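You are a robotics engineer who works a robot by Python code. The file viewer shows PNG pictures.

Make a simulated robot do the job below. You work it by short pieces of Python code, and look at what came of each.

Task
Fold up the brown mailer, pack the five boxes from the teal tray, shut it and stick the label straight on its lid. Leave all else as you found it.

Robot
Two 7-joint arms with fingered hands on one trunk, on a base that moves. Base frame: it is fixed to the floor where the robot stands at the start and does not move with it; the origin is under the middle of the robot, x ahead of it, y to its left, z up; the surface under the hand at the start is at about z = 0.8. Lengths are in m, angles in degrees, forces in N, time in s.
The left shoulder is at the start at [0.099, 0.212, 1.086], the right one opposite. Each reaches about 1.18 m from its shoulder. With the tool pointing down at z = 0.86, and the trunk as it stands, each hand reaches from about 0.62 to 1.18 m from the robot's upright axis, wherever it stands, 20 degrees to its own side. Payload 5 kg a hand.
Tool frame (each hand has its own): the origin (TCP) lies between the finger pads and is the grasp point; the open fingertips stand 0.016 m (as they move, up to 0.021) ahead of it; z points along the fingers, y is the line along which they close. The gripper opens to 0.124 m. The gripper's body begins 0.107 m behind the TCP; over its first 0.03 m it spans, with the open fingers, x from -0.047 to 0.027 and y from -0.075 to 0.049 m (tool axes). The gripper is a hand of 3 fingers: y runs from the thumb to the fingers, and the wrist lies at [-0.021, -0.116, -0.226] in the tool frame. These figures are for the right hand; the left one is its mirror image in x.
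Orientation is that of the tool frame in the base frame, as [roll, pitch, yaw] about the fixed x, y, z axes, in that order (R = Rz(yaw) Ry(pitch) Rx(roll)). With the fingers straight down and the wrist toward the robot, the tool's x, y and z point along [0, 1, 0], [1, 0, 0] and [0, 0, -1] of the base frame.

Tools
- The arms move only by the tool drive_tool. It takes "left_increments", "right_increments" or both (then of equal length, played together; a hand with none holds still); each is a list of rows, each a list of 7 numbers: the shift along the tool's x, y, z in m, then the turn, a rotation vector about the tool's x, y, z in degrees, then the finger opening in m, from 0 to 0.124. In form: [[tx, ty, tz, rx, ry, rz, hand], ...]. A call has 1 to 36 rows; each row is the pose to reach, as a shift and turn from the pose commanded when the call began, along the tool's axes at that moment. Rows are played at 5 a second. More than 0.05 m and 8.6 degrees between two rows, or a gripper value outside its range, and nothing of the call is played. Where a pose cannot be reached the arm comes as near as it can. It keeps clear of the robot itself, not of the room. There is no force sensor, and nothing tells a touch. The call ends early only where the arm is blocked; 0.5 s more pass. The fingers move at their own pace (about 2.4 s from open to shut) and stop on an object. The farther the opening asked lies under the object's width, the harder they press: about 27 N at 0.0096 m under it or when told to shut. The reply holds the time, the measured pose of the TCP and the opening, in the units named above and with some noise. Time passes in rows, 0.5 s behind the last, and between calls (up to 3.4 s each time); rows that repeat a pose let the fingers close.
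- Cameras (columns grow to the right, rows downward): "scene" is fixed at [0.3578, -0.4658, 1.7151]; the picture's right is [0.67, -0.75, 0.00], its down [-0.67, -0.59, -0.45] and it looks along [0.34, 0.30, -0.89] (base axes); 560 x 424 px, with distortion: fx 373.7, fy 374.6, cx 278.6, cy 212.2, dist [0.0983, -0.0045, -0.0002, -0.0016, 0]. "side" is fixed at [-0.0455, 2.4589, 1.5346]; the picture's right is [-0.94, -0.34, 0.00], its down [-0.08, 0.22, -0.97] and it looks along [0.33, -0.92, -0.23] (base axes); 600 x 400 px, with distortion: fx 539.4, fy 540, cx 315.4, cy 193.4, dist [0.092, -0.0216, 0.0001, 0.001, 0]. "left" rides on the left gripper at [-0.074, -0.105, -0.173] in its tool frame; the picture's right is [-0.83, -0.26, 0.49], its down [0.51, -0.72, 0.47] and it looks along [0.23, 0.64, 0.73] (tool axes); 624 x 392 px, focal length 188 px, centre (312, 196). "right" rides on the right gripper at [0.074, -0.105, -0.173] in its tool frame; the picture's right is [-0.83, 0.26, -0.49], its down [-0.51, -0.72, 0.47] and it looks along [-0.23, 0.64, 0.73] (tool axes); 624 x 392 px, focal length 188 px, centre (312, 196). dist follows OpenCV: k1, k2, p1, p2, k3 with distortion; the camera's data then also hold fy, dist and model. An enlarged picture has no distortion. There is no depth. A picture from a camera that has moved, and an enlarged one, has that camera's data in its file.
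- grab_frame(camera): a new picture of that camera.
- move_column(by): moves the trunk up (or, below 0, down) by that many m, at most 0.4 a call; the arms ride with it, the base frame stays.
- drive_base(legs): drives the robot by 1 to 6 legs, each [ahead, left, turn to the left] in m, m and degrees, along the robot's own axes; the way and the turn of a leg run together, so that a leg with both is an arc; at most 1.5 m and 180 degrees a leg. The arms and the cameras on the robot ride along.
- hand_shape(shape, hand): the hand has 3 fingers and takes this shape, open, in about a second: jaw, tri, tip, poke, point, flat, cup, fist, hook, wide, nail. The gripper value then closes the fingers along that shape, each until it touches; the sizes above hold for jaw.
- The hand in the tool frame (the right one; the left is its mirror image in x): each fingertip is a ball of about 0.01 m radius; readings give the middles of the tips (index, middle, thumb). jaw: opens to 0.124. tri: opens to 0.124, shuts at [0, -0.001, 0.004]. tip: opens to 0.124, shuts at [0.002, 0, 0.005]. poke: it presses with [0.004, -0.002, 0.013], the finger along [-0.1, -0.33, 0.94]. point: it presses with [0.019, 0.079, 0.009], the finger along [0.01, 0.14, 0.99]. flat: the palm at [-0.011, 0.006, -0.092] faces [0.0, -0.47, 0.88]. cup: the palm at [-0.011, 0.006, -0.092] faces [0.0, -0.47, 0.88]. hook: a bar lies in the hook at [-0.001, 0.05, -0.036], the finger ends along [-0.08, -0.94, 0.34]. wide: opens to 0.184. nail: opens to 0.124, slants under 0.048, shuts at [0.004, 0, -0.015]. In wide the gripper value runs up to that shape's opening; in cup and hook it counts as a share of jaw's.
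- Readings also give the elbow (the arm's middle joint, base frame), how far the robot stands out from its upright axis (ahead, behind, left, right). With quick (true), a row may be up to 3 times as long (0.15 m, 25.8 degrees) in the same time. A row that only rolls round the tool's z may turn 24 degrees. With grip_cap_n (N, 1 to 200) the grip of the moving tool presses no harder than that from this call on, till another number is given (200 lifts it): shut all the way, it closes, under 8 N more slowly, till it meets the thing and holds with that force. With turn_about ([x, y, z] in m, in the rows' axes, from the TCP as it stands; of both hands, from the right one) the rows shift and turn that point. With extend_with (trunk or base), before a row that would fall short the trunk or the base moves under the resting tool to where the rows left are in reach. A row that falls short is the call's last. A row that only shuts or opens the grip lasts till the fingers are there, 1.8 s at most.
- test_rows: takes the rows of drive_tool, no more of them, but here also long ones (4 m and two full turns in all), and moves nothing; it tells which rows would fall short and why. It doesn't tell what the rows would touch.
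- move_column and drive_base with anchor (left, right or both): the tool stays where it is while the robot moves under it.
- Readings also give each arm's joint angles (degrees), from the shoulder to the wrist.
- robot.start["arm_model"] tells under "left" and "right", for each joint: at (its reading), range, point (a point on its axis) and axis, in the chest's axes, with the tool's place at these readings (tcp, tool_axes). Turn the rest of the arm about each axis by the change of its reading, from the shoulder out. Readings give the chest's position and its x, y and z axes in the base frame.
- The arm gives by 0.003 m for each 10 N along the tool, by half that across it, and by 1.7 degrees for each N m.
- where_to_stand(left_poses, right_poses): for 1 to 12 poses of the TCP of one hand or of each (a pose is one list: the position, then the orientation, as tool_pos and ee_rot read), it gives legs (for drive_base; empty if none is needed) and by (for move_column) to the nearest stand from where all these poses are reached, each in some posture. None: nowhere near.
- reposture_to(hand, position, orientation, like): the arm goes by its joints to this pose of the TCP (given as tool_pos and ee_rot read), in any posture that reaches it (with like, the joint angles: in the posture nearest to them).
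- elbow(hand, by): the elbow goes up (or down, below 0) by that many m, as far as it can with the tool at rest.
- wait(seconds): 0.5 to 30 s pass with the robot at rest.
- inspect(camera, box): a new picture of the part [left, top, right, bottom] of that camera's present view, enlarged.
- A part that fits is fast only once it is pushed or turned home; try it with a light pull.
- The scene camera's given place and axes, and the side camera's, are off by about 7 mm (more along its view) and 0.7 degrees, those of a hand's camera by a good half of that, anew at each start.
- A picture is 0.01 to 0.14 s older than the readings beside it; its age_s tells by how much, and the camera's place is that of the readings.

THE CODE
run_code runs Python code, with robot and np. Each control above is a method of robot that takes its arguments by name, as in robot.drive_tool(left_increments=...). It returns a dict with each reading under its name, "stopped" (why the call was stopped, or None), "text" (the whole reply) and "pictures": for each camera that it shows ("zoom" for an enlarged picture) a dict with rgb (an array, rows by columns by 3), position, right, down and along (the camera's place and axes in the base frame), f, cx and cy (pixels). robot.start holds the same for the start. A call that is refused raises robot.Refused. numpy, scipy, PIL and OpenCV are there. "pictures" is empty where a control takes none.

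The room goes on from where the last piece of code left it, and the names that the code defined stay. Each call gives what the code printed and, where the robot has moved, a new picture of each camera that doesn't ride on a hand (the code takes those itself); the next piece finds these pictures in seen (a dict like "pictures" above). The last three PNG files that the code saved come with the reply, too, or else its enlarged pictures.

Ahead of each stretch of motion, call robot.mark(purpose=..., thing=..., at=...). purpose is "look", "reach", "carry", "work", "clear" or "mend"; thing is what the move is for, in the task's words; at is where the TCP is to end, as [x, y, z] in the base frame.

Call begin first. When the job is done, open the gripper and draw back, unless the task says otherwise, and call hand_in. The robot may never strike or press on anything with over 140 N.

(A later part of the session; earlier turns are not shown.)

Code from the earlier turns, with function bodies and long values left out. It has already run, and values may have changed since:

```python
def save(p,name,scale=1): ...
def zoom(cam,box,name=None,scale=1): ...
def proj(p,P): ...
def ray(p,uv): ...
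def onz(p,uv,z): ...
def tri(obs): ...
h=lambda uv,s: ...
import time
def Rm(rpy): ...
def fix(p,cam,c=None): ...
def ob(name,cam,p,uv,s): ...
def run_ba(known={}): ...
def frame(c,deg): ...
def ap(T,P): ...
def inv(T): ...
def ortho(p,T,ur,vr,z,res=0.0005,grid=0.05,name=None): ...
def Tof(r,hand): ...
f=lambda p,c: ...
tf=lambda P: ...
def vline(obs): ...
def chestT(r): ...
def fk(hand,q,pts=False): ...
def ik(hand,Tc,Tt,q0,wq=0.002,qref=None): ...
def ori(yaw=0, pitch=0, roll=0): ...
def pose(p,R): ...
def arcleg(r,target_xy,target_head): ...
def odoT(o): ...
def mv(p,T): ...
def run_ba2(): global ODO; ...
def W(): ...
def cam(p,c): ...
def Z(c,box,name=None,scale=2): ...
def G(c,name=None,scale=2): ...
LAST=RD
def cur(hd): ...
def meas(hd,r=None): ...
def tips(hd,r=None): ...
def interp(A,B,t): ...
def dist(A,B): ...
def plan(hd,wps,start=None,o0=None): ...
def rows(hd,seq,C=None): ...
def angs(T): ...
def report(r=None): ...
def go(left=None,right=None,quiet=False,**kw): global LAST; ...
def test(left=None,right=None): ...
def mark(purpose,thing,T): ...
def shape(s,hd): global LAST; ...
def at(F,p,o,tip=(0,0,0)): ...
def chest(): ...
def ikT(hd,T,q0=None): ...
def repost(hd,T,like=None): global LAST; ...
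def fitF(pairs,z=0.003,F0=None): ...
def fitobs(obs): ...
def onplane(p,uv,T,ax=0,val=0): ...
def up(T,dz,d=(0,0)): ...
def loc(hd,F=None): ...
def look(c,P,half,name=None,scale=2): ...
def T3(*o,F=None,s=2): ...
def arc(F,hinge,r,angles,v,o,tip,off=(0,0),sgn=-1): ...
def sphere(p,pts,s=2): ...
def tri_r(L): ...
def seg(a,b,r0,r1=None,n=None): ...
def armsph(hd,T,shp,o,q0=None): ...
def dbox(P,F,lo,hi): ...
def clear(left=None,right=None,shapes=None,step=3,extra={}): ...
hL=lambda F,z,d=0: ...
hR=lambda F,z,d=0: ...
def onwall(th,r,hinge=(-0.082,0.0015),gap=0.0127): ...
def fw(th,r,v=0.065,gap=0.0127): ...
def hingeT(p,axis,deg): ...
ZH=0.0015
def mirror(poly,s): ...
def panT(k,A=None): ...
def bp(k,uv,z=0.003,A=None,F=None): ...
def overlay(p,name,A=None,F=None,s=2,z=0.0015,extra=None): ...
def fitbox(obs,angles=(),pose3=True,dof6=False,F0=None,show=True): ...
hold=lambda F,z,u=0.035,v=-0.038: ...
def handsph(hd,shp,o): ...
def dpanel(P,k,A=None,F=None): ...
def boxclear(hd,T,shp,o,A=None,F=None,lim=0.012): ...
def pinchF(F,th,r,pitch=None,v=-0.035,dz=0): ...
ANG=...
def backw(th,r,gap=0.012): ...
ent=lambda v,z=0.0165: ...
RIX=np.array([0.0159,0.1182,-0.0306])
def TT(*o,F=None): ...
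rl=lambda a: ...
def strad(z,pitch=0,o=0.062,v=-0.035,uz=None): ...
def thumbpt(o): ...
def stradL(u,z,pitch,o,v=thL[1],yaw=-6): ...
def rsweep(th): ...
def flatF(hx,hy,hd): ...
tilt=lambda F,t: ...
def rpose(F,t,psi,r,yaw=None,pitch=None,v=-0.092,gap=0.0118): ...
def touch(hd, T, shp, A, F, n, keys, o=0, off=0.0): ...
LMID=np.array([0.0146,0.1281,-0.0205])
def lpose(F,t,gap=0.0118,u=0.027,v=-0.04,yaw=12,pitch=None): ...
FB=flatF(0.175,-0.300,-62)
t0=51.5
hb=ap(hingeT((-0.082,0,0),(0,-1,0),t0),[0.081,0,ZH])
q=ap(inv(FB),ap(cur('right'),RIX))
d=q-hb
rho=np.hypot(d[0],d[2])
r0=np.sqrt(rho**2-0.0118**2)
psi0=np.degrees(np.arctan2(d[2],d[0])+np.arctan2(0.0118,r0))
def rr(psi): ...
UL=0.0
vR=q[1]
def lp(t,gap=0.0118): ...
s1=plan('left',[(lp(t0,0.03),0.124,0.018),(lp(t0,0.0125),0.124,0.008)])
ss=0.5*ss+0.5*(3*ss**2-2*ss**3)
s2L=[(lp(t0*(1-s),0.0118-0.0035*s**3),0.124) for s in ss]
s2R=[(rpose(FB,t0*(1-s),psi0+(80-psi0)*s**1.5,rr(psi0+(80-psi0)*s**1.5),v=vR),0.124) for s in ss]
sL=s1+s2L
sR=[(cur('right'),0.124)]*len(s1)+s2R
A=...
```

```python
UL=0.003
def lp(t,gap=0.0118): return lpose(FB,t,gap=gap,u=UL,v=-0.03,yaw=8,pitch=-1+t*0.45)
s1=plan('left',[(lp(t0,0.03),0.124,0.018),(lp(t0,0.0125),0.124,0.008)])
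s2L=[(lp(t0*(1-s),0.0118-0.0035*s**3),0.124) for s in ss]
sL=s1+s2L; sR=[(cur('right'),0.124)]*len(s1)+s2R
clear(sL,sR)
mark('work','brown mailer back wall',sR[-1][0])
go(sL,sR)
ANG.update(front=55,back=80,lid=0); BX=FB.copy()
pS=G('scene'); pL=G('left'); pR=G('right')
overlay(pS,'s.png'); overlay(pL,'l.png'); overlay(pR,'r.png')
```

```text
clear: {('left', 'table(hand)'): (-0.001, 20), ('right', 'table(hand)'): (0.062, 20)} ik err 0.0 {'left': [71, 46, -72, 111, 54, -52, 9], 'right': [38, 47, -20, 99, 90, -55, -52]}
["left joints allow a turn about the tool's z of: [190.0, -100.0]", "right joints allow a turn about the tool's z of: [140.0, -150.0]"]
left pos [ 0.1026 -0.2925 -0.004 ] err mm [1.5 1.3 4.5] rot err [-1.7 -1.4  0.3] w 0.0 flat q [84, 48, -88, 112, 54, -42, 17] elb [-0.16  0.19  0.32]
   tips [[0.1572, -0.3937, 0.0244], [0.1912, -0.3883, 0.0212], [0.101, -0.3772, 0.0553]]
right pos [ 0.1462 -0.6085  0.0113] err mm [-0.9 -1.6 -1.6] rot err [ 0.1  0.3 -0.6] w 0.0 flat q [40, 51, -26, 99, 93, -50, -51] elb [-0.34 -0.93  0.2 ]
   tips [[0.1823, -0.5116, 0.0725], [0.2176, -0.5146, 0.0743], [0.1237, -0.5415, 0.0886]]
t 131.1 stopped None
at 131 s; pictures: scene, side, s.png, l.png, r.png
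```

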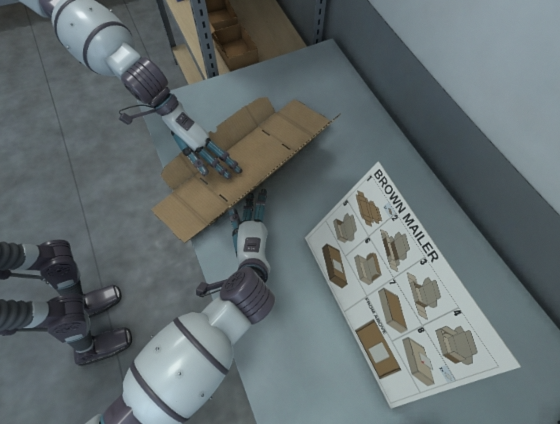

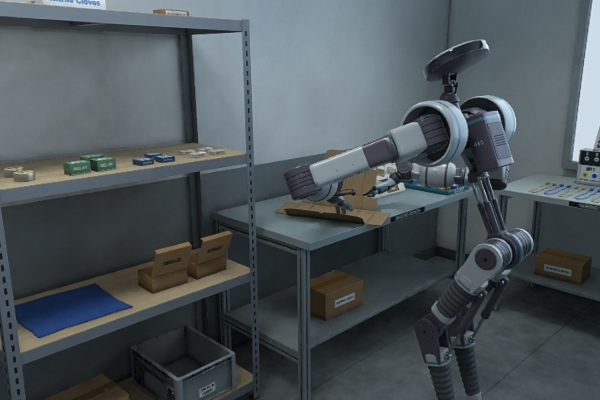

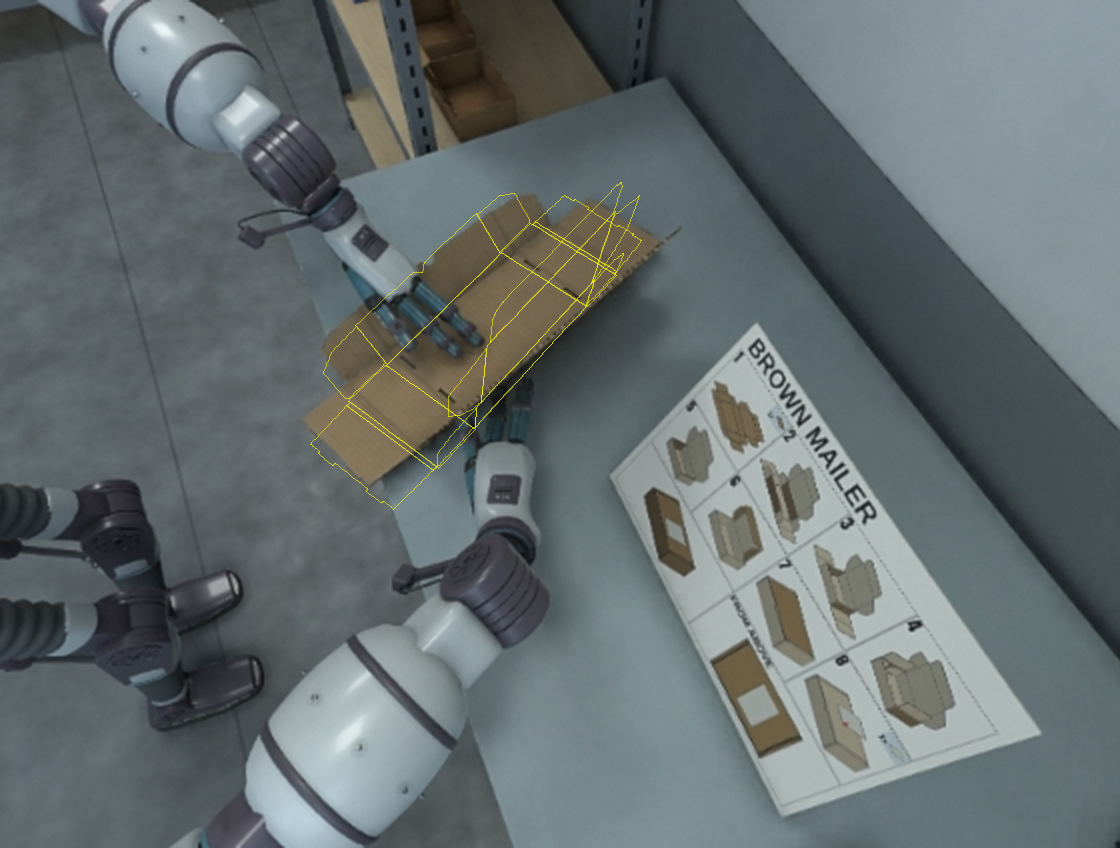

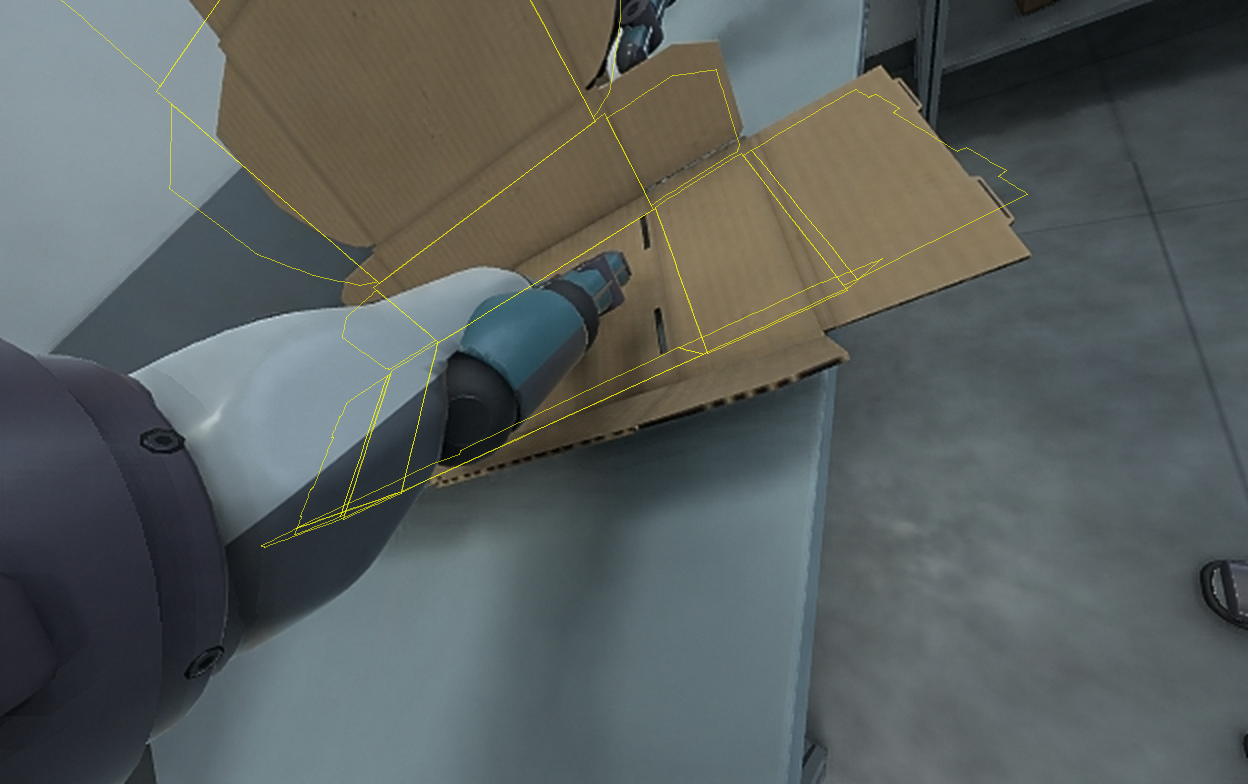

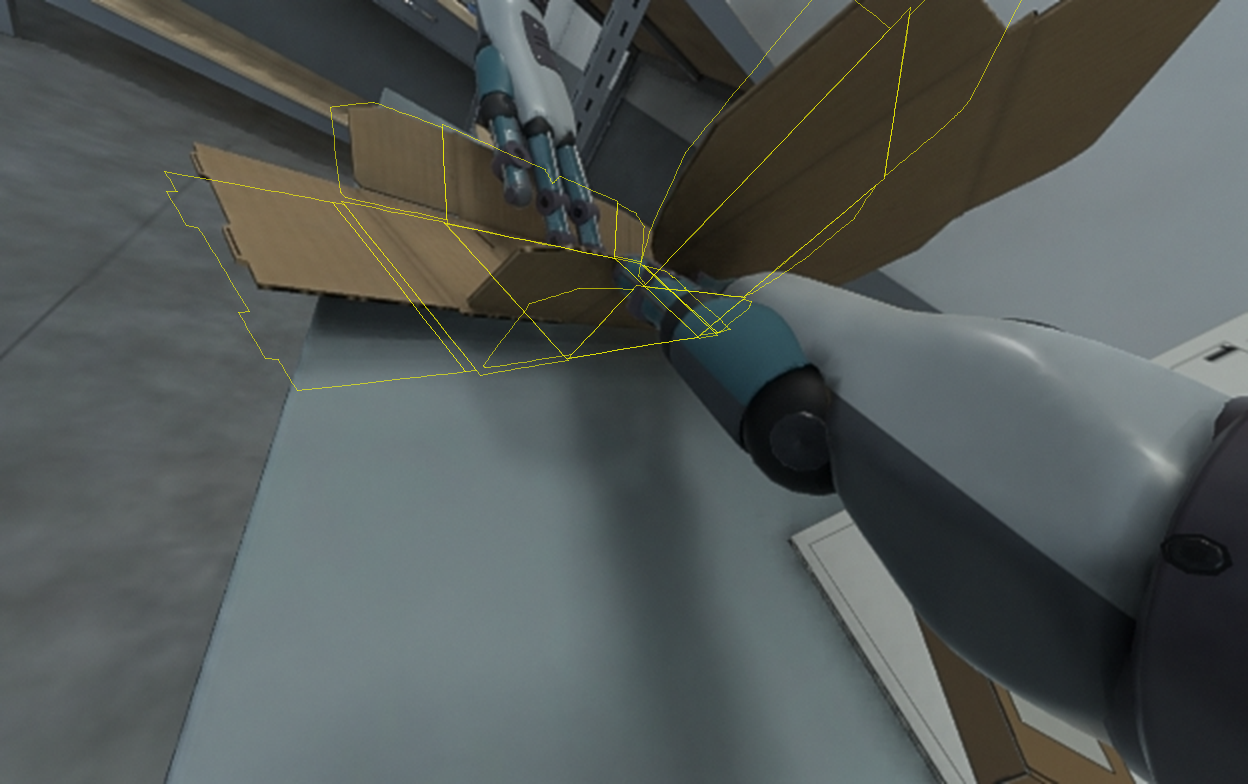

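```python
obs=[('innerR',(-0.0755,-0.279),pL,(1030,256),2),('innerR',(0.0755,-0.279),pL,(880,66),2),('front',(-0.154,-0.126),pL,(637,428),2),
('base',(-0.027,-0.1218),pL,(658,309),2),('base',(-0.06,-0.1218),pL,(663,353),2),('base',(0.06,-0.1218),pL,(643,215),2),('base',(0.027,-0.1218),pL,(647,248),2),('lid',(0.155,-0.119),pL,(590,89),2),('lid',(0.155,0.119),pL,(375,246),2),('lid',(0.313,0.116),pL,(223,50),2),
('innerR',(-0.0755,-0.279),pS,(304,420),2),('innerR',(0.0755,-0.279),pS,(371,486),2),('efL',(-0.136,0.202),pS,(528,194),2),('innerL',(-0.0755,0.279),pS,(598,199),2),('innerR',(-0.0755,-0.279),pR,(196,145),2),('innerR',(0.0755,-0.279),pR,(258,286),2)]
F6,A6=fitbox(obs,('front','back','lid'),dof6=True,F0=FB)
print(ap(F6,[[-0.082,0.126,0],[-0.082,0,0],[-0.082,-0.126,0],[0.081,0.126,0],[0.081,-0.126,0],[-0.0755,0.279,0],[-0.0755,-0.279,0]]))
overlay(pS,'s.png',A6,F6); overlay(pL,'l.png',A6,F6)
print(loc('right',F6)); print(loc('left',F6)); print(LAST['left_fingertips'],LAST['right_fingertips'])
look('side',ap(F6,(0,0,0)),0.3,'z.png')
```

```text
pose [ 0.2222 -0.3718  0.0111] [  0.1  -6.7 -69.4] {'front': np.float64(46.9), 'back': np.float64(60.1), 'lid': np.float64(-1.4)} res mm [ 1.1  1.7  3.6  1.4  0.9  0.2  1.1  1.   0.7  3.6  0.6  1.7 10.6 11.8  2.3  2.5]
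[[ 0.3115 -0.2512  0.0017]
 [ 0.1936 -0.2955  0.0015]
 [ 0.0756 -0.3398  0.0014]
 [ 0.3684 -0.4028  0.0207]
 [ 0.1324 -0.4913  0.0205]
 [ 0.4571 -0.2035  0.0026]
 [-0.0654 -0.3995  0.002 ]]
[[ 0.1234 -0.0864  0.0474]
 [ 0.1386 -0.0544  0.0473]
 [ 0.1326 -0.1518  0.0625]]
[[-0.0007 -0.0685  0.0135]
 [ 0.0057 -0.0348  0.0095]
 [-0.0321 -0.1153  0.0484]]
[[-0.0159, 0.1144, -0.026], [0.0147, 0.1301, -0.0225], [-0.0513, 0.0685, -0.058]] [[0.0167, 0.1161, -0.026], [-0.0154, 0.1308, -0.0232], [0.053, 0.0689, -0.0583]]
at 131 s; pictures: s.png, l.png, z.png
```

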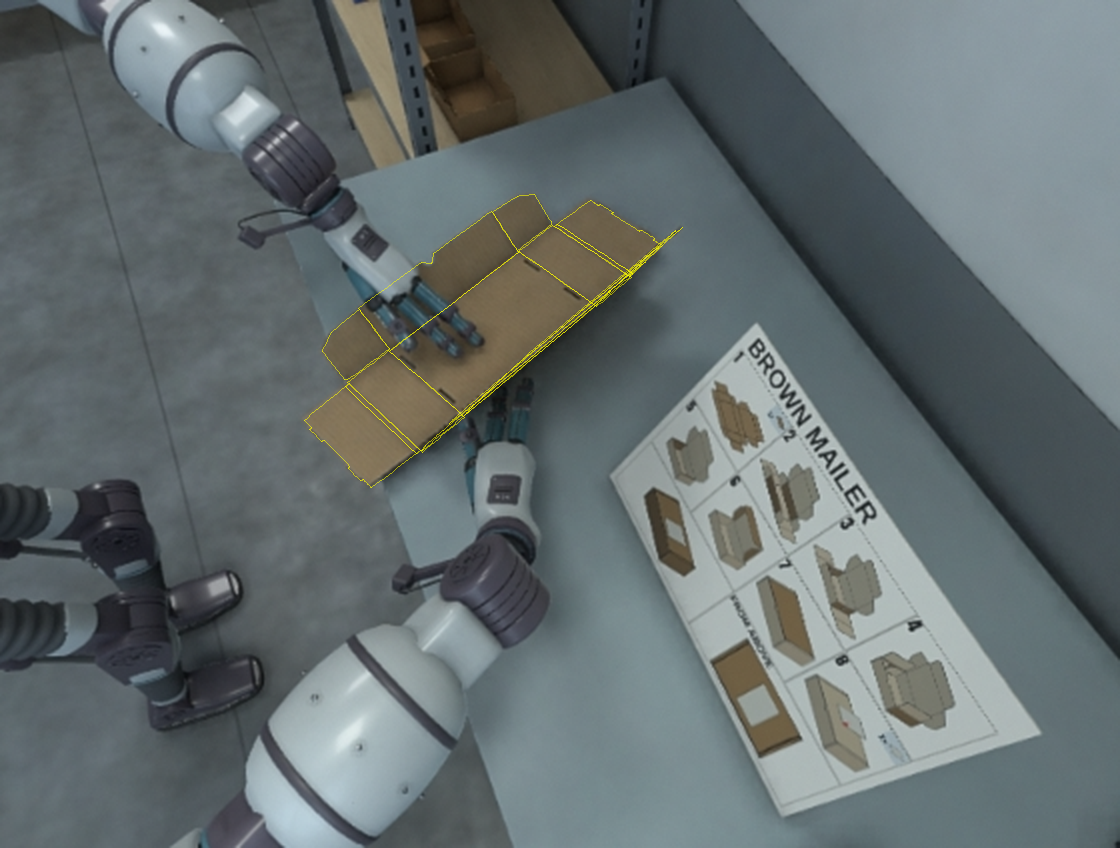

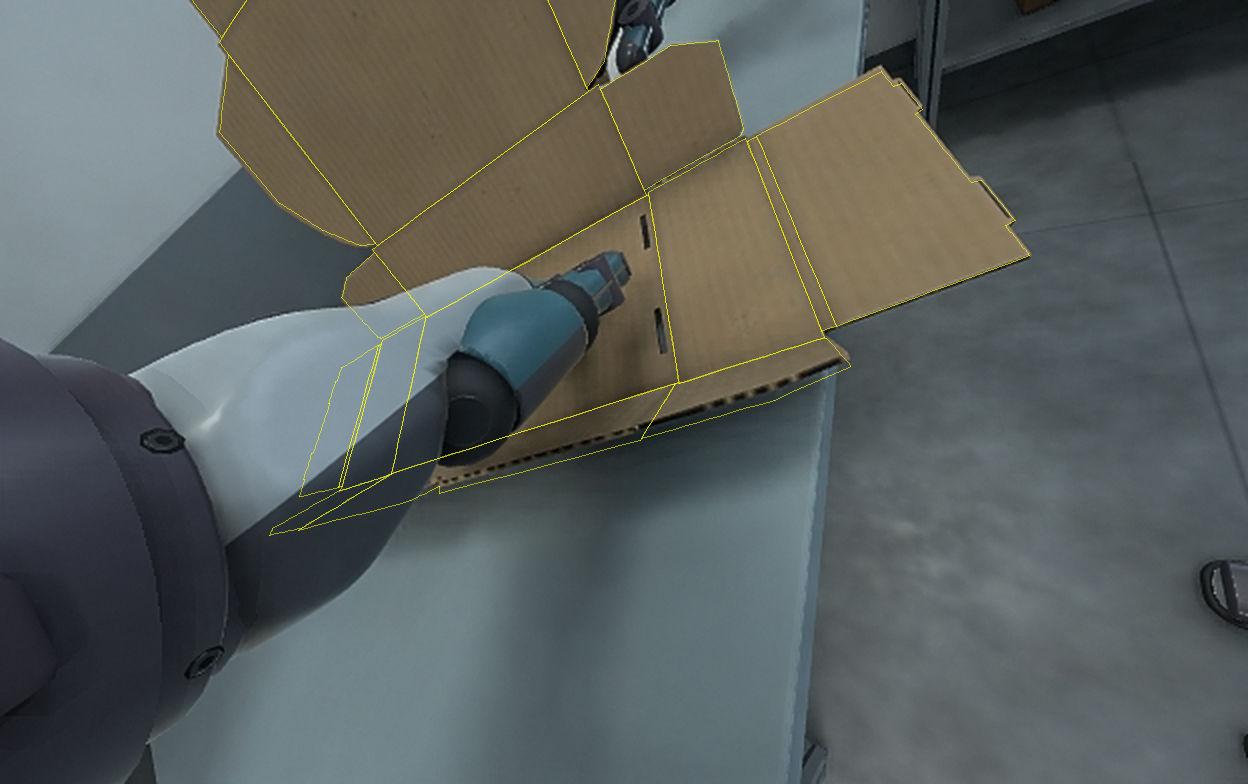

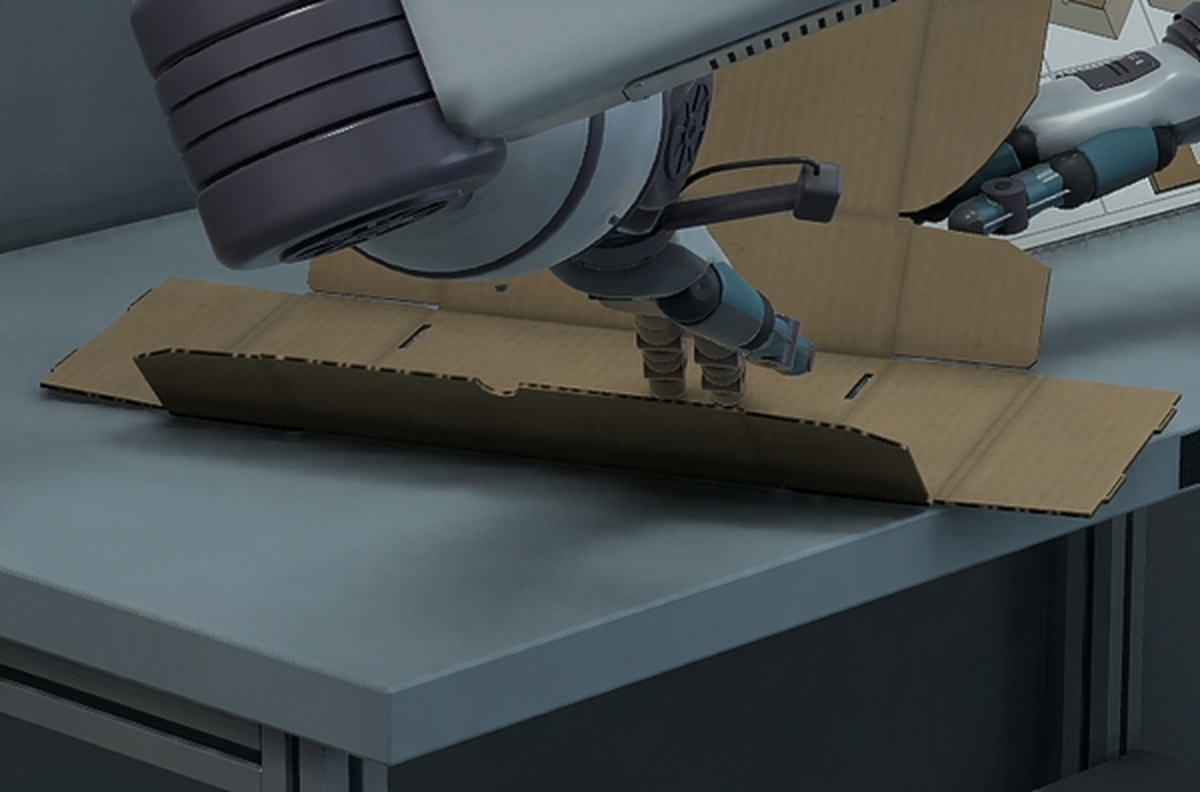

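```python
FB=flatF(0.1936,-0.2955,-69.4); BX=FB.copy()
Rr0=(inv(FB)@cur('right'))[:3,:3]; print(angs(inv(FB)@cur('right')))
qR=ap(inv(FB),ap(cur('right'),RIX)); print(qR)
def rp2(t,cre):
    psi=t+cre; r=0.0605-0.0115*np.radians(cre-59)
    y=np.interp(psi,[65,120,170],[130.4,126,112]); p=np.interp(psi,[65,120,170],[18.3,15,10])
    return rpose(FB,t,psi,r,yaw=y,pitch=p,v=-0.0864)
print(dist(rp2(6.7,59),cur('right')))
seq=[(5.5,61),(3,65),(1,70),(0,77)]+[(0,c) for c in np.linspace(86,146,8)]+[(0,149)]
sR=[(rp2(t,c),0.124) for t,c in seq]
TL=cur('left'); tipL=ap(TL,LMID)
TL1=up(hingeT(tipL,TL[:3,0],2.0)@TL,-0.012); print(angs(inv(FB)@TL),angs(inv(FB)@TL1),ap(inv(FB),ap(TL1,LMID)))
sL=[(interp(TL,TL1,s),0.124) for s in (0.2,0.5,0.8,1)]
for c in (90,120,140):
    A=dict(ANG);A.update(front=52,back=c,lid=0)
    print(c,boxclear('right',rp2(0,c),'flat',0,A,FB,0.01),boxclear('left',up(TL1,0.012),'flat',0,A,FB,0.02))
clear(sL,sR)
```

```text
z[-0.2   0.24 -0.95] y[-0.62  0.72  0.31]
[ 0.1145 -0.0853  0.0792]
(np.float64(0.00837653616705513), np.float64(0.09386751652907756))
z[-0.02 -0.   -1.  ] y[ 0.96  0.27 -0.02] z[-0.05 -0.01 -1.  ] y[ 0.96  0.27 -0.05] [ 0.0038 -0.0378 -0.0022]
90 {'back': (-1, (17, 118, -28)), 'ebR': (1, (59, 65, -56))} {'base': (-4, (15, 128, -21))}
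120 {'back': (-2, (17, 118, -28)), 'ebR': (3, (59, 65, -56))} {'base': (-4, (15, 128, -21))}
140 {'back': (-2, (17, 118, -28)), 'ebR': (4, (59, 65, -56))} {'base': (-4, (15, 128, -21)), 'tuck': (3, (0, -80, -178))}
clear: {('left', 'table(hand)'): (-0.011, 3), ('right', 'table(hand)'): (0.015, 12), 'LR': (0.035, 12)} ik err 0.0 {'left': [73, 45, -74, 110, 55, -53, 9], 'right': [35, 49, -30, 112, 61, -46, -18]}
at 131 s; pictures: none, as the robot has not moved
```

```python
mark('work','brown mailer back wall',sR[-1][0])
go(sL,sR)
ANG.update(front=52,back=140,lid=0)
pS=G('scene'); pL=G('left'); pR=G('right')
overlay(pS,'s.png'); overlay(pL,'l.png'); overlay(pR,'r.png'); print(loc('left',FB),loc('right',FB))
```

```text
["left joints allow a turn about the tool's z of: [190.0, -100.0]", "right joints allow a turn about the tool's z of: [160.0, -190.0]"]
left pos [ 0.1012 -0.2934 -0.0123] err mm [0.5 0.  3.7] rot err [-1.6 -1.   0.5] w 0.0 flat q [84, 47, -89, 110, 55, -44, 17] elb [-0.15  0.18  0.32]
   tips [[0.1578, -0.397, 0.011], [0.1918, -0.3894, 0.0091], [0.1015, -0.3798, 0.0445]]
right pos [ 0.101  -0.5429 -0.0186] err mm [ 2.  -0.6  2.6] rot err [ 1.2 -0.7 -0.5] w 0.0 flat q [35, 50, -30, 112, 62, -44, -17] elb [-0.37 -0.92  0.18]
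   tips [[0.1627, -0.45, 0.0408], [0.1941, -0.4629, 0.0344], [0.1007, -0.4689, 0.0542]]
t 134.3 stopped None
[[ 0.0004 -0.0693  0.011 ]
 [ 0.0052 -0.0347  0.0091]
 [-0.0355 -0.1159  0.0445]] [[ 0.0517 -0.0833  0.0408]
 [ 0.0749 -0.0585  0.0344]
 [ 0.0476 -0.1479  0.0542]]
at 134 s; pictures: scene, side, s.png, l.png, r.png
```

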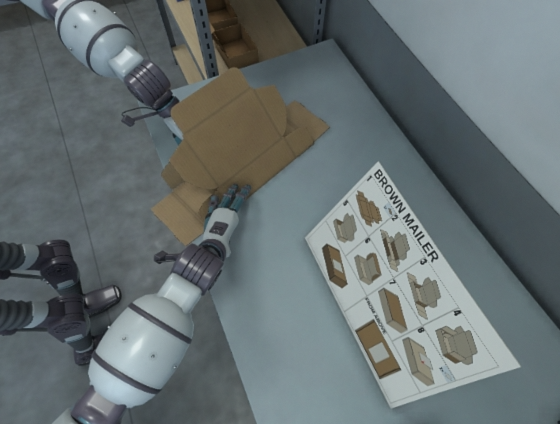

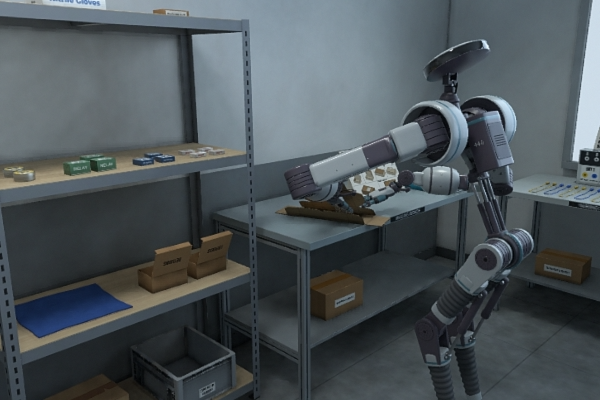

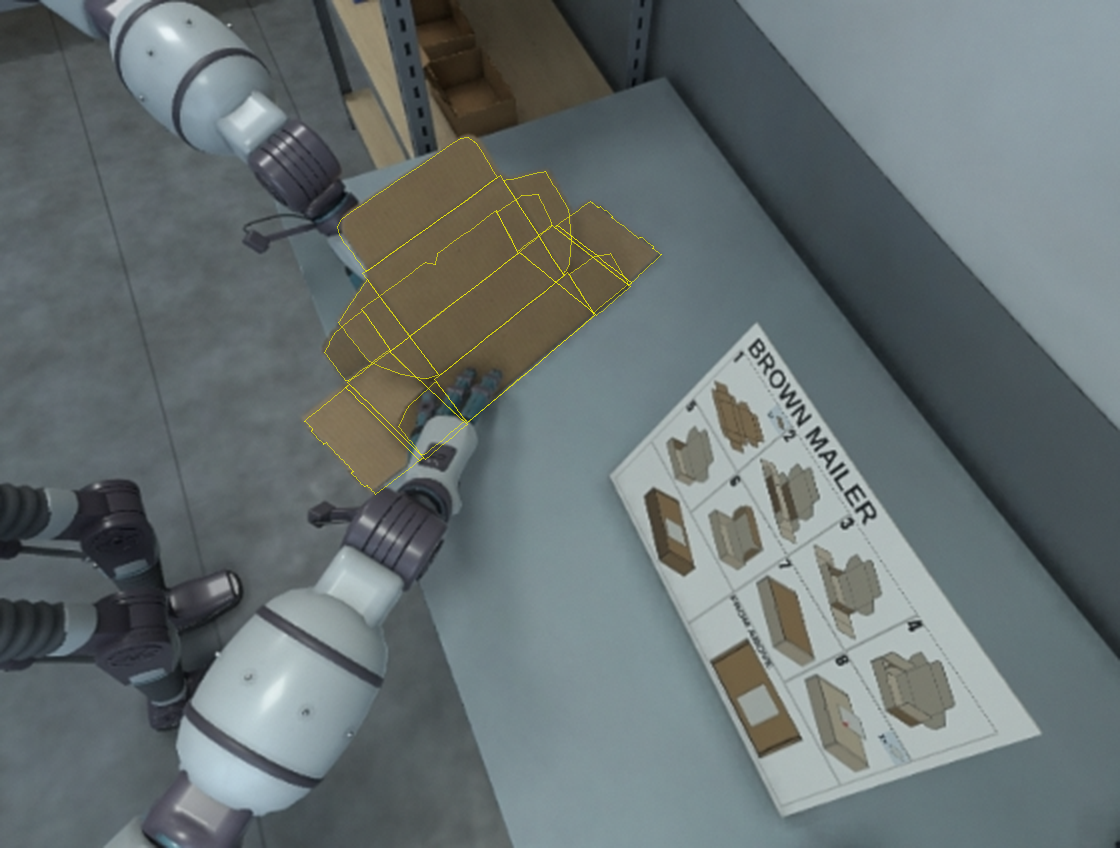

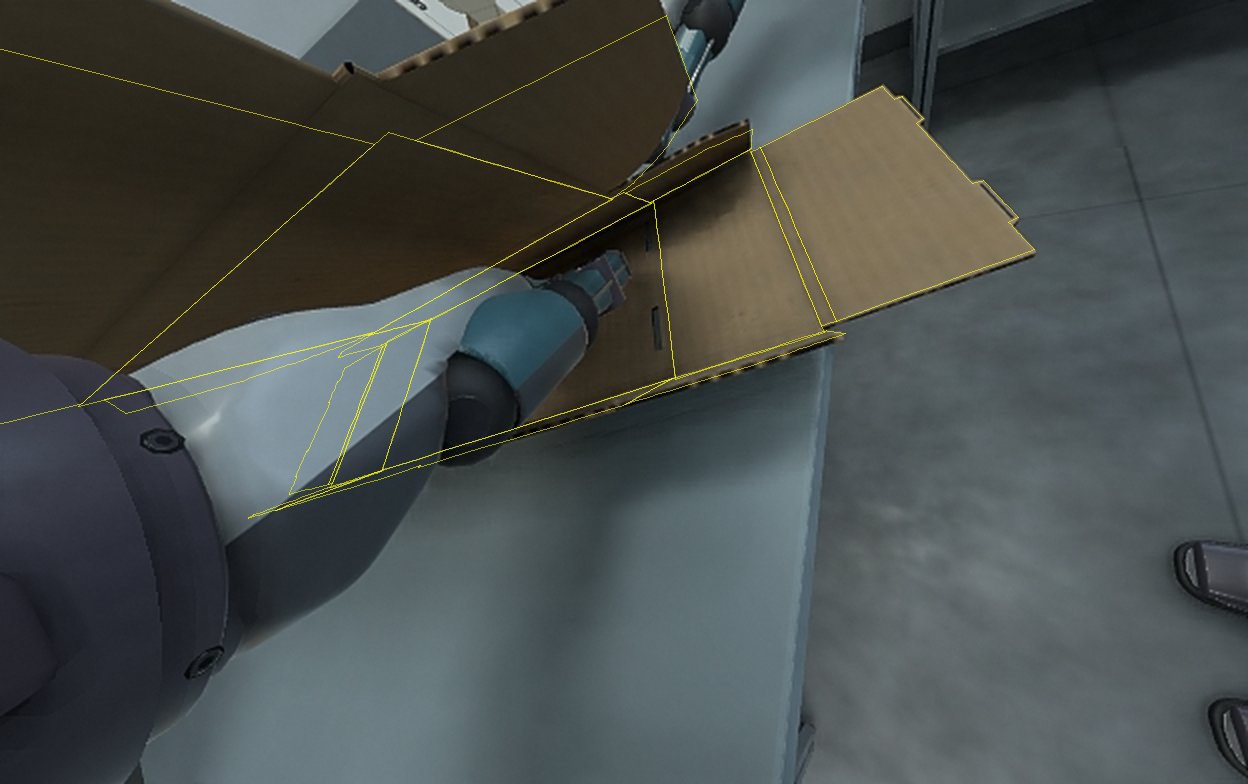

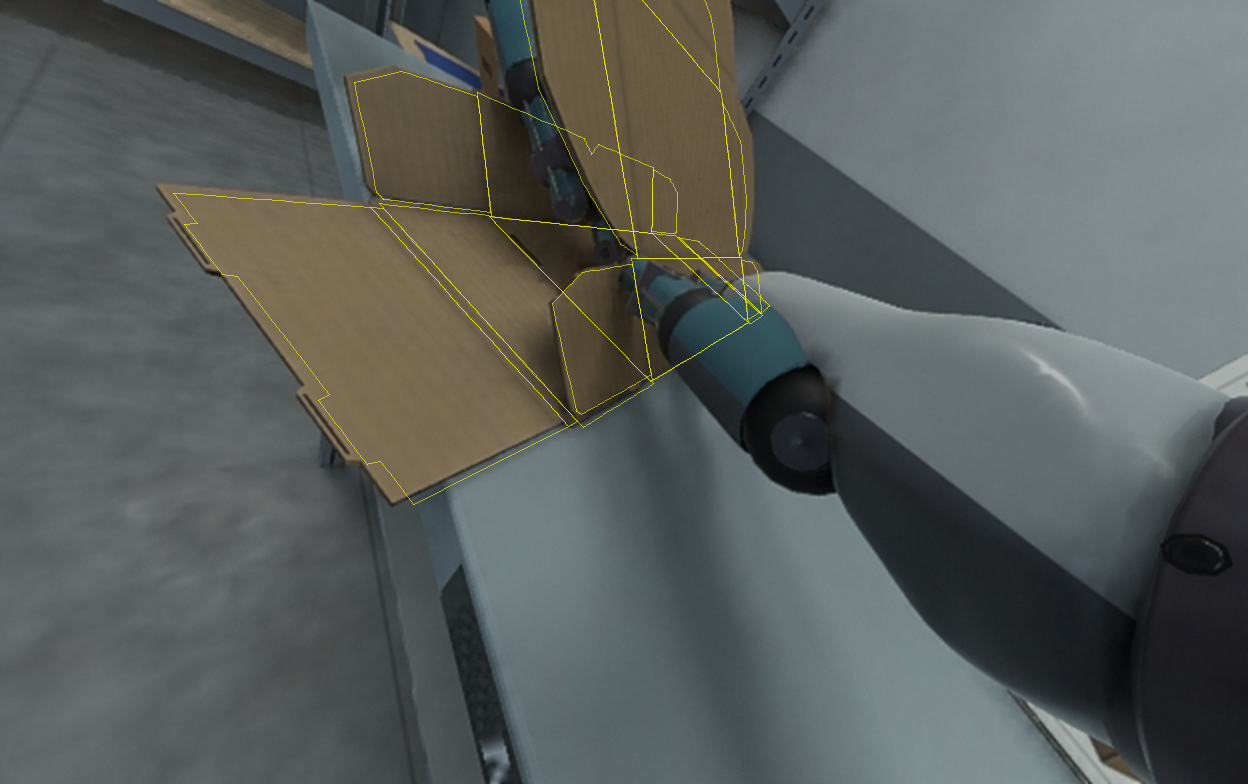

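```python
sR=[(rp2(0,150),0.124)]*1
robot.wait(seconds=2)
sR=[(rp2(0,c),0.124) for c in (144,134,122,110,98,86,76,68,63)]
mark('clear','brown mailer back wall',sR[-1][0])
go(None,sR)
ANG.update(front=52,back=65,lid=0)
pS=G('scene'); pL=G('left'); pR=G('right')
overlay(pS,'s.png'); overlay(pL,'l.png'); overlay(pR,'r.png'); print(loc('left',FB),loc('right',FB))
```

```text
["right joints allow a turn about the tool's z of: [150.0, -150.0]"]
left pos [ 0.1022 -0.294  -0.0132] err mm [ 1.4 -0.7  2.8] rot err [-1.4 -0.9  0.3] w 0.0 flat q [85, 47, -89, 110, 55, -44, 17] elb [-0.15  0.19  0.32]
   tips [[0.1584, -0.398, 0.0097], [0.1926, -0.3917, 0.0095], [0.1023, -0.3806, 0.0433]]
right pos [ 0.1471 -0.6086 -0.0158] err mm [-0.4  2.5  1. ] rot err [-0.  -0.2 -0.2] w 0.1192 flat q [40, 51, -28, 97, 95, -49, -55] elb [-0.34 -0.92  0.19]
   tips [[0.1825, -0.5109, 0.051], [0.2173, -0.514, 0.0476], [0.1257, -0.5426, 0.0604]]
t 138.8 stopped None
[[ 0.0015 -0.069   0.0097]
 [ 0.0077 -0.0347  0.0095]
 [-0.0345 -0.1154  0.0433]] [[ 0.1157 -0.0862  0.051 ]
 [ 0.1309 -0.0547  0.0476]
 [ 0.1254 -0.1505  0.0604]]
at 139 s; pictures: scene, side, s.png, l.png, r.png
```

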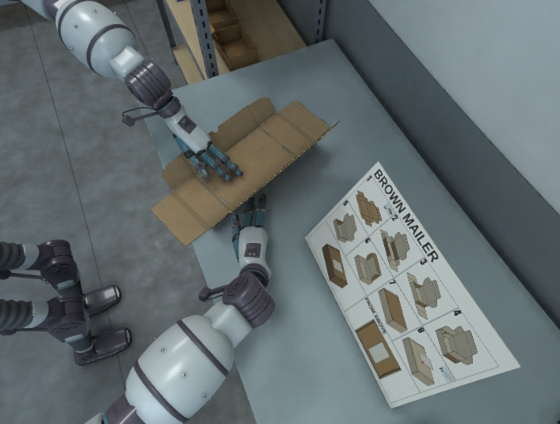

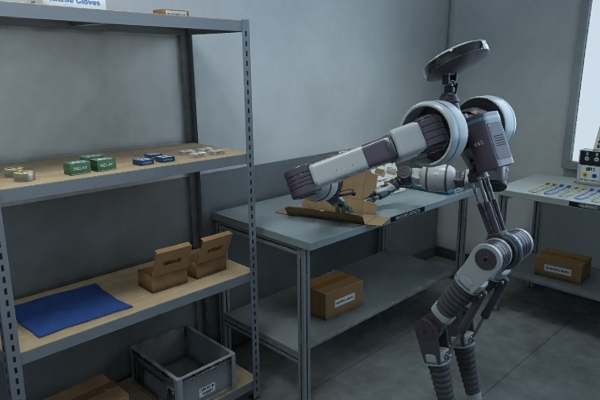

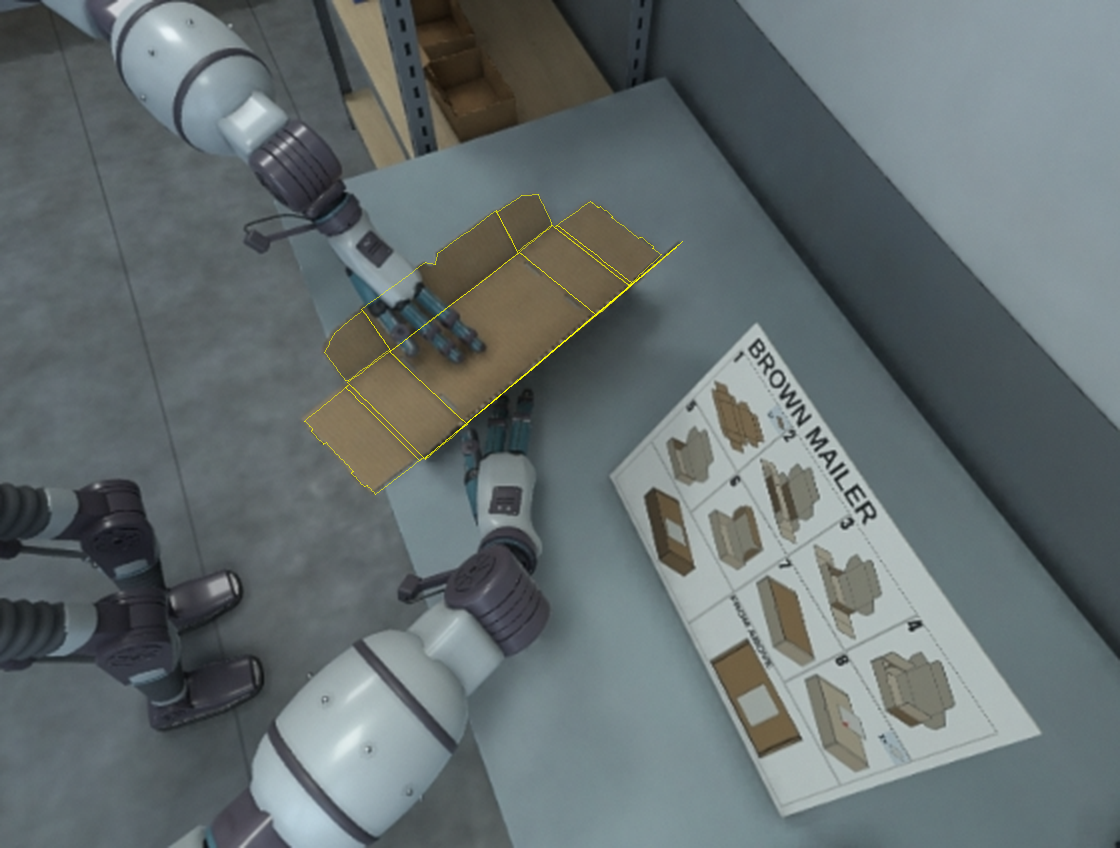

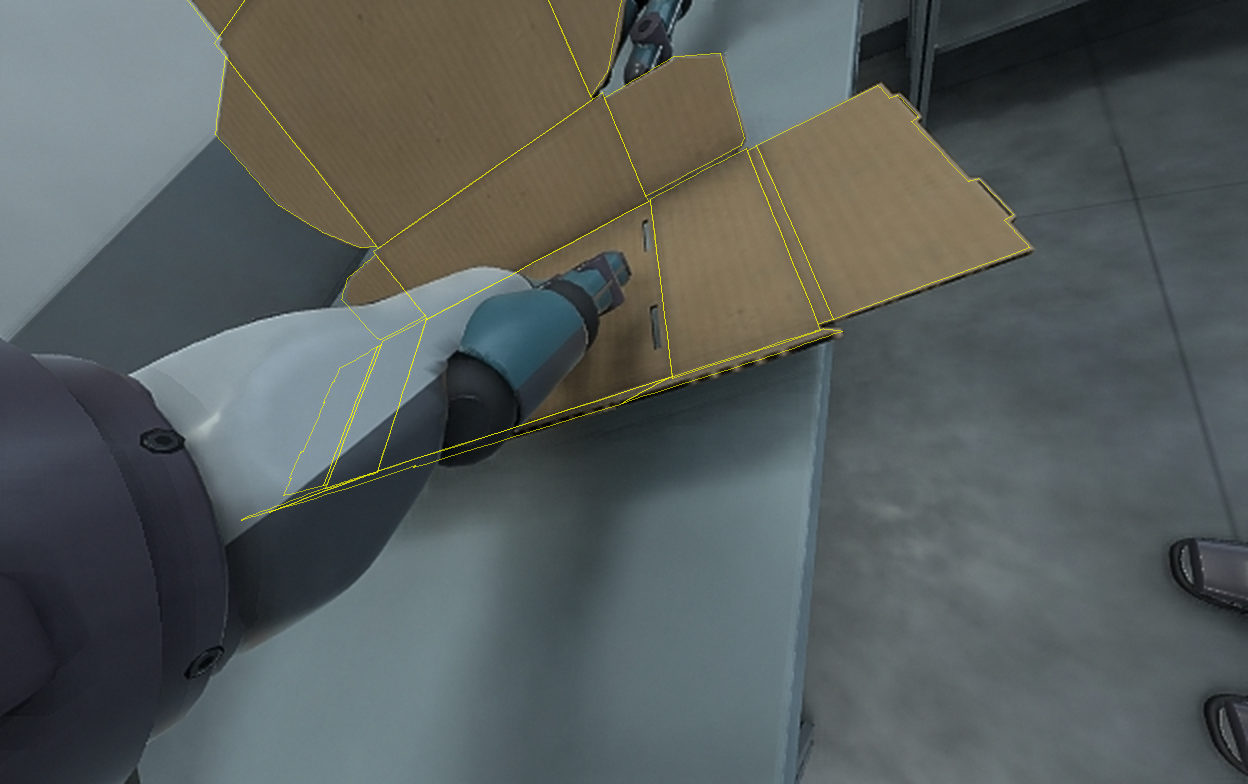

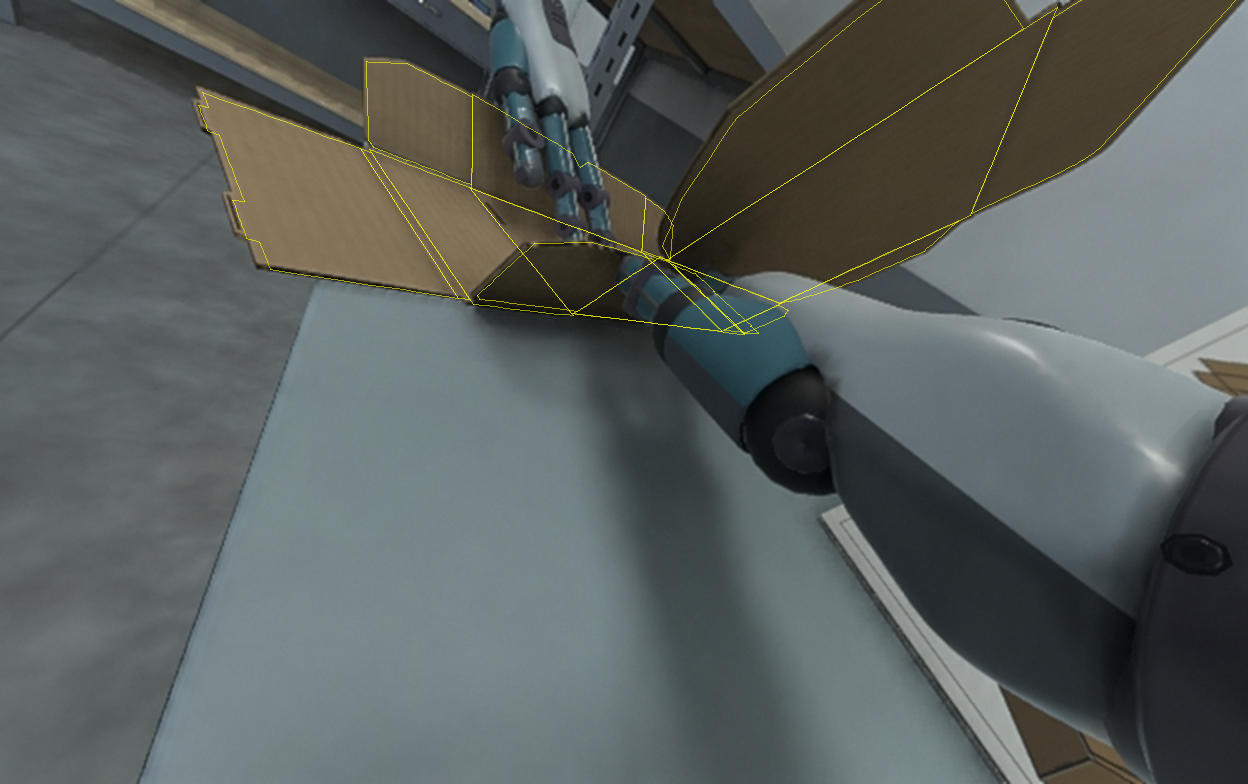

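```python
look('scene',tips('right')[0],0.05,'z1.png')
for i in range(3):
    r_=robot.grab_frame(camera='right'); print({k:r_[k] for k in r_ if k in('right_fingertips','right_tool_pos','time_s')})
print(LAST['right_fingertips'])
print(LAST['text'][:1500])
```

```text
{}
{}
{}
[[0.0165, 0.1184, -0.0311], [-0.0154, 0.1308, -0.0232], [0.0506, 0.0689, -0.0576]]
time_s: 138.8
left_tool_pos: [0.6902, 0.1312, 0.7866]
left_ee_rot: [-178.7, 0.1, 11.7]
left_width: 0.0
left_shape: flat
left_fingertips: [[-0.0163, 0.1165, -0.0255], [0.015, 0.1317, -0.0257], [-0.0513, 0.0685, -0.058]]
left_joint angles: [84.6, 47.1, -88.8, 110.4, 55.0, -44.0, 16.8]
left_elbow: [0.6579, 0.6753, 1.1176]
right_tool_pos: [0.6, -0.1735, 0.784]
right_ee_rot: [161.6, 0.2, 126.2]
right_width: 0.1192
right_shape: flat
right_fingertips: [[0.0165, 0.1184, -0.0311], [-0.0154, 0.1308, -0.0232], [0.0506, 0.0689, -0.0576]]
right_joint angles: [39.8, 50.7, -27.8, 96.7, 94.7, -48.7, -55.2]
right_elbow: [0.0288, -0.2558, 0.9904]
right joints allow a turn about the tool's z of: [150.0, -150.0]
trunk travel left (down, up): [-0.475, 0.089]
robot x, y, heading: [0.0959, 0.3429, -24.6]
stands out: [0.754, 0.26, 0.616, 0.666]
chest position: [0.136, 0.3226, 1.2919]
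chest axes: [[0.8373, -0.3829, -0.3903], [0.4158, 0.9095, -0.0002], [0.355, -0.1621, 0.9207]]
at 139 s; pictures: z1.png
```

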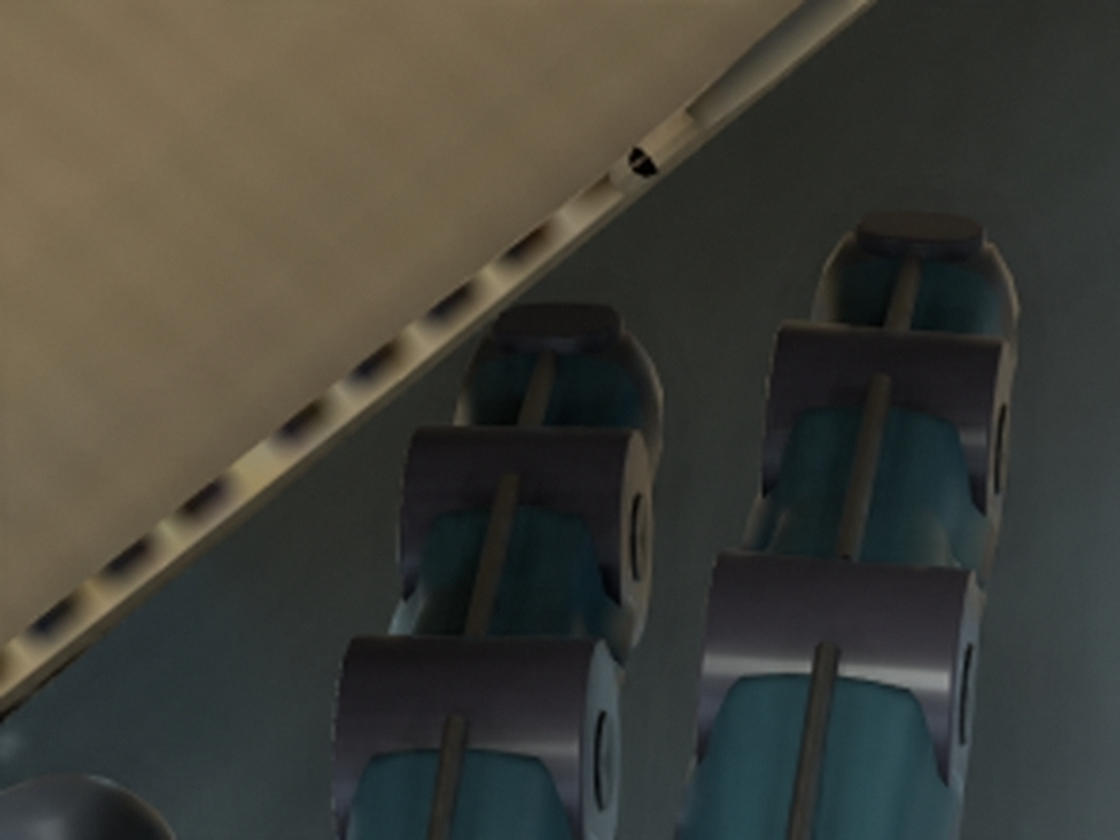

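```python
from scipy.optimize import minimize
def Rx(a): c,s=np.cos(a),np.sin(a); return np.array([[1,0,0],[0,c,-s],[0,s,c]])
def Ry(a): c,s=np.cos(a),np.sin(a); return np.array([[c,0,s],[0,1,0],[-s,0,c]])
def H_(p,R): T=np.eye(4);T[:3,:3]=R;T[:3,3]=np.array(p)-R@np.array(p);return T
def edgepts(poly,ds=0.002):
    P=[]
    for a,b in zip(poly[:-1],poly[1:]):
        n=max(2,int(np.hypot(a[0]-b[0],a[1]-b[1])/ds)); 
        for s in np.linspace(0,1,n,endpoint=False):
            for z in(0,0.003): P.append([a[0]+(b[0]-a[0])*s,a[1]+(b[1]-a[1])*s,z])
    return np.array(P)
EP=edgepts([(0.085,0.14),(0.085,0.199),(0.088,0.202),(0.137,0.202),(0.149,0.176),(0.152,0.128)],0.0025)
BXS={'side':((-0.083,0.128,0),(0.083,0.2015,0.003)),'spine':((-0.079,0.2005,0),(0.079,0.209,0.003)),'inner':((-0.078,0.208,0),(0.078,0.279,0.003)),'base':((-0.082,-0.128,-0.02),(0.081,0.128,0.003))}
def sdfb(P,lo,hi):
    c=(np.array(lo)+hi)/2;e=(np.array(hi)-lo)/2;q=np.abs(P-c)-e
    return np.linalg.norm(np.maximum(q,0),axis=1)+np.minimum(q.max(1),0)
def simroll(mu=0.35,rest=60,erest=55,gam=90,hold=None,verbose=True,dmax=182):
    def Ts(x,g):
        al,be,d1,d2=x
        Tw=H_((0.081,0,0.0015),Ry(-al));Te=Tw@H_((0,0.125,0.0015),Rx(be))
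        S=H_((0,0.128,0.0015),Rx(g));P=S@H_((0,0.2015,0.0015),Rx(d1));I=P@H_((0,0.208,0.0015),Rx(d2))
        return Te,{'side':S,'spine':P,'inner':I,'base':np.eye(4)}
    def loc_(x,g):
        Te,D=Ts(x,g);Pw=ap(Te,EP);return {k:ap(inv(T),Pw) for k,T in D.items()}
    kc=4000.;x=np.radians([rest,90,0,0.]);out=[]
    def cr(th,k,r0):  # elastic to 25 deg, then hardening 0.23
        y=np.radians(25);a=abs(th)
        return 0.5*k*a*a if a<y else 0.5*k*y*y+k*y*(a-y)+0.5*0.23*k*(a-y)**2
    for d in np.arange(0,dmax,2.0):
        g=np.radians(gam(d) if callable(gam) else gam);L0=loc_(x,g)
        for it in range(2):
            Lc=loc_(x,g);N={k:kc*np.maximum(0,-sdfb(Lc[k],*BXS[k])) for k in Lc}
            def E(x):
                L=loc_(x,g);e=0.5*0.43*(x[0]-np.radians(rest))**2+0.5*0.115*(x[1]-np.radians(erest))**2+cr(x[2],0.27,0)+cr(x[3],0.27,0)+0.5*5*(x[2]+x[3]-np.radians(d))**2
                for k in L:
                    s=sdfb(L[k],*BXS[k]);e+=0.5*kc*(np.minimum(s,0)**2).sum()
                    m=N[k]>0
                    if m.any(): e+=mu*(N[k][m]*np.sqrt(((L[k][m,:2]-L0[k][m,:2])**2).sum(1)+2e-5**2)).sum()
                return e*100
            x=minimize(E,x,method='L-BFGS-B',bounds=[(v-0.06,v+0.06) for v in x],options=dict(eps=1e-6,maxiter=40)).x
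        out.append((d,*np.degrees(x),5*(np.radians(d)-x[2]-x[3]),sum(n.sum() for n in N.values())))
    out=np.array(out)
    if verbose: print(np.round(out[::6],2))
    return out
np.set_printoptions(suppress=True,linewidth=160)
tt=time.time(); o=simroll(0.35); print(time.time()-tt)
```

```text
[[  0.    60.    89.99  -0.06   0.05   0.     1.08]
 [ 12.    60.07  91.55   4.81   6.73   0.04   1.45]
 [ 24.    60.21  93.41  10.48  12.71   0.07   1.79]
 [ 36.    60.48  95.57  16.07  18.73   0.1    2.28]
 [ 48.    60.97  98.19  21.5   24.85   0.14   3.1 ]
 [ 60.    61.77 100.99  23.05  34.91   0.18   4.66]
 [ 72.    63.23 104.64  23.93  45.2    0.25   8.  ]
 [ 84.    65.62 108.89  23.79  55.27   0.43  15.95]
 [ 96.    67.71 111.68  23.19  62.76   0.88  53.62]
 [108.    64.6  111.31  45.92  59.57   0.22   6.04]
 [120.    66.91 108.34  52.34  65.55   0.18   8.15]
 [132.    68.19 105.05  55.56  73.86   0.22   9.21]
 [144.    68.84 100.74  55.31  85.67   0.26  14.53]
 [156.    68.83  98.05  52.91  99.34   0.33  25.59]
 [168.    68.87  96.36  55.97 107.58   0.39  42.44]
 [180.    69.12  95.22  60.56 112.93   0.57  72.68]]
9.760619401931763
at 139 s; pictures: none, as the robot has not moved
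```

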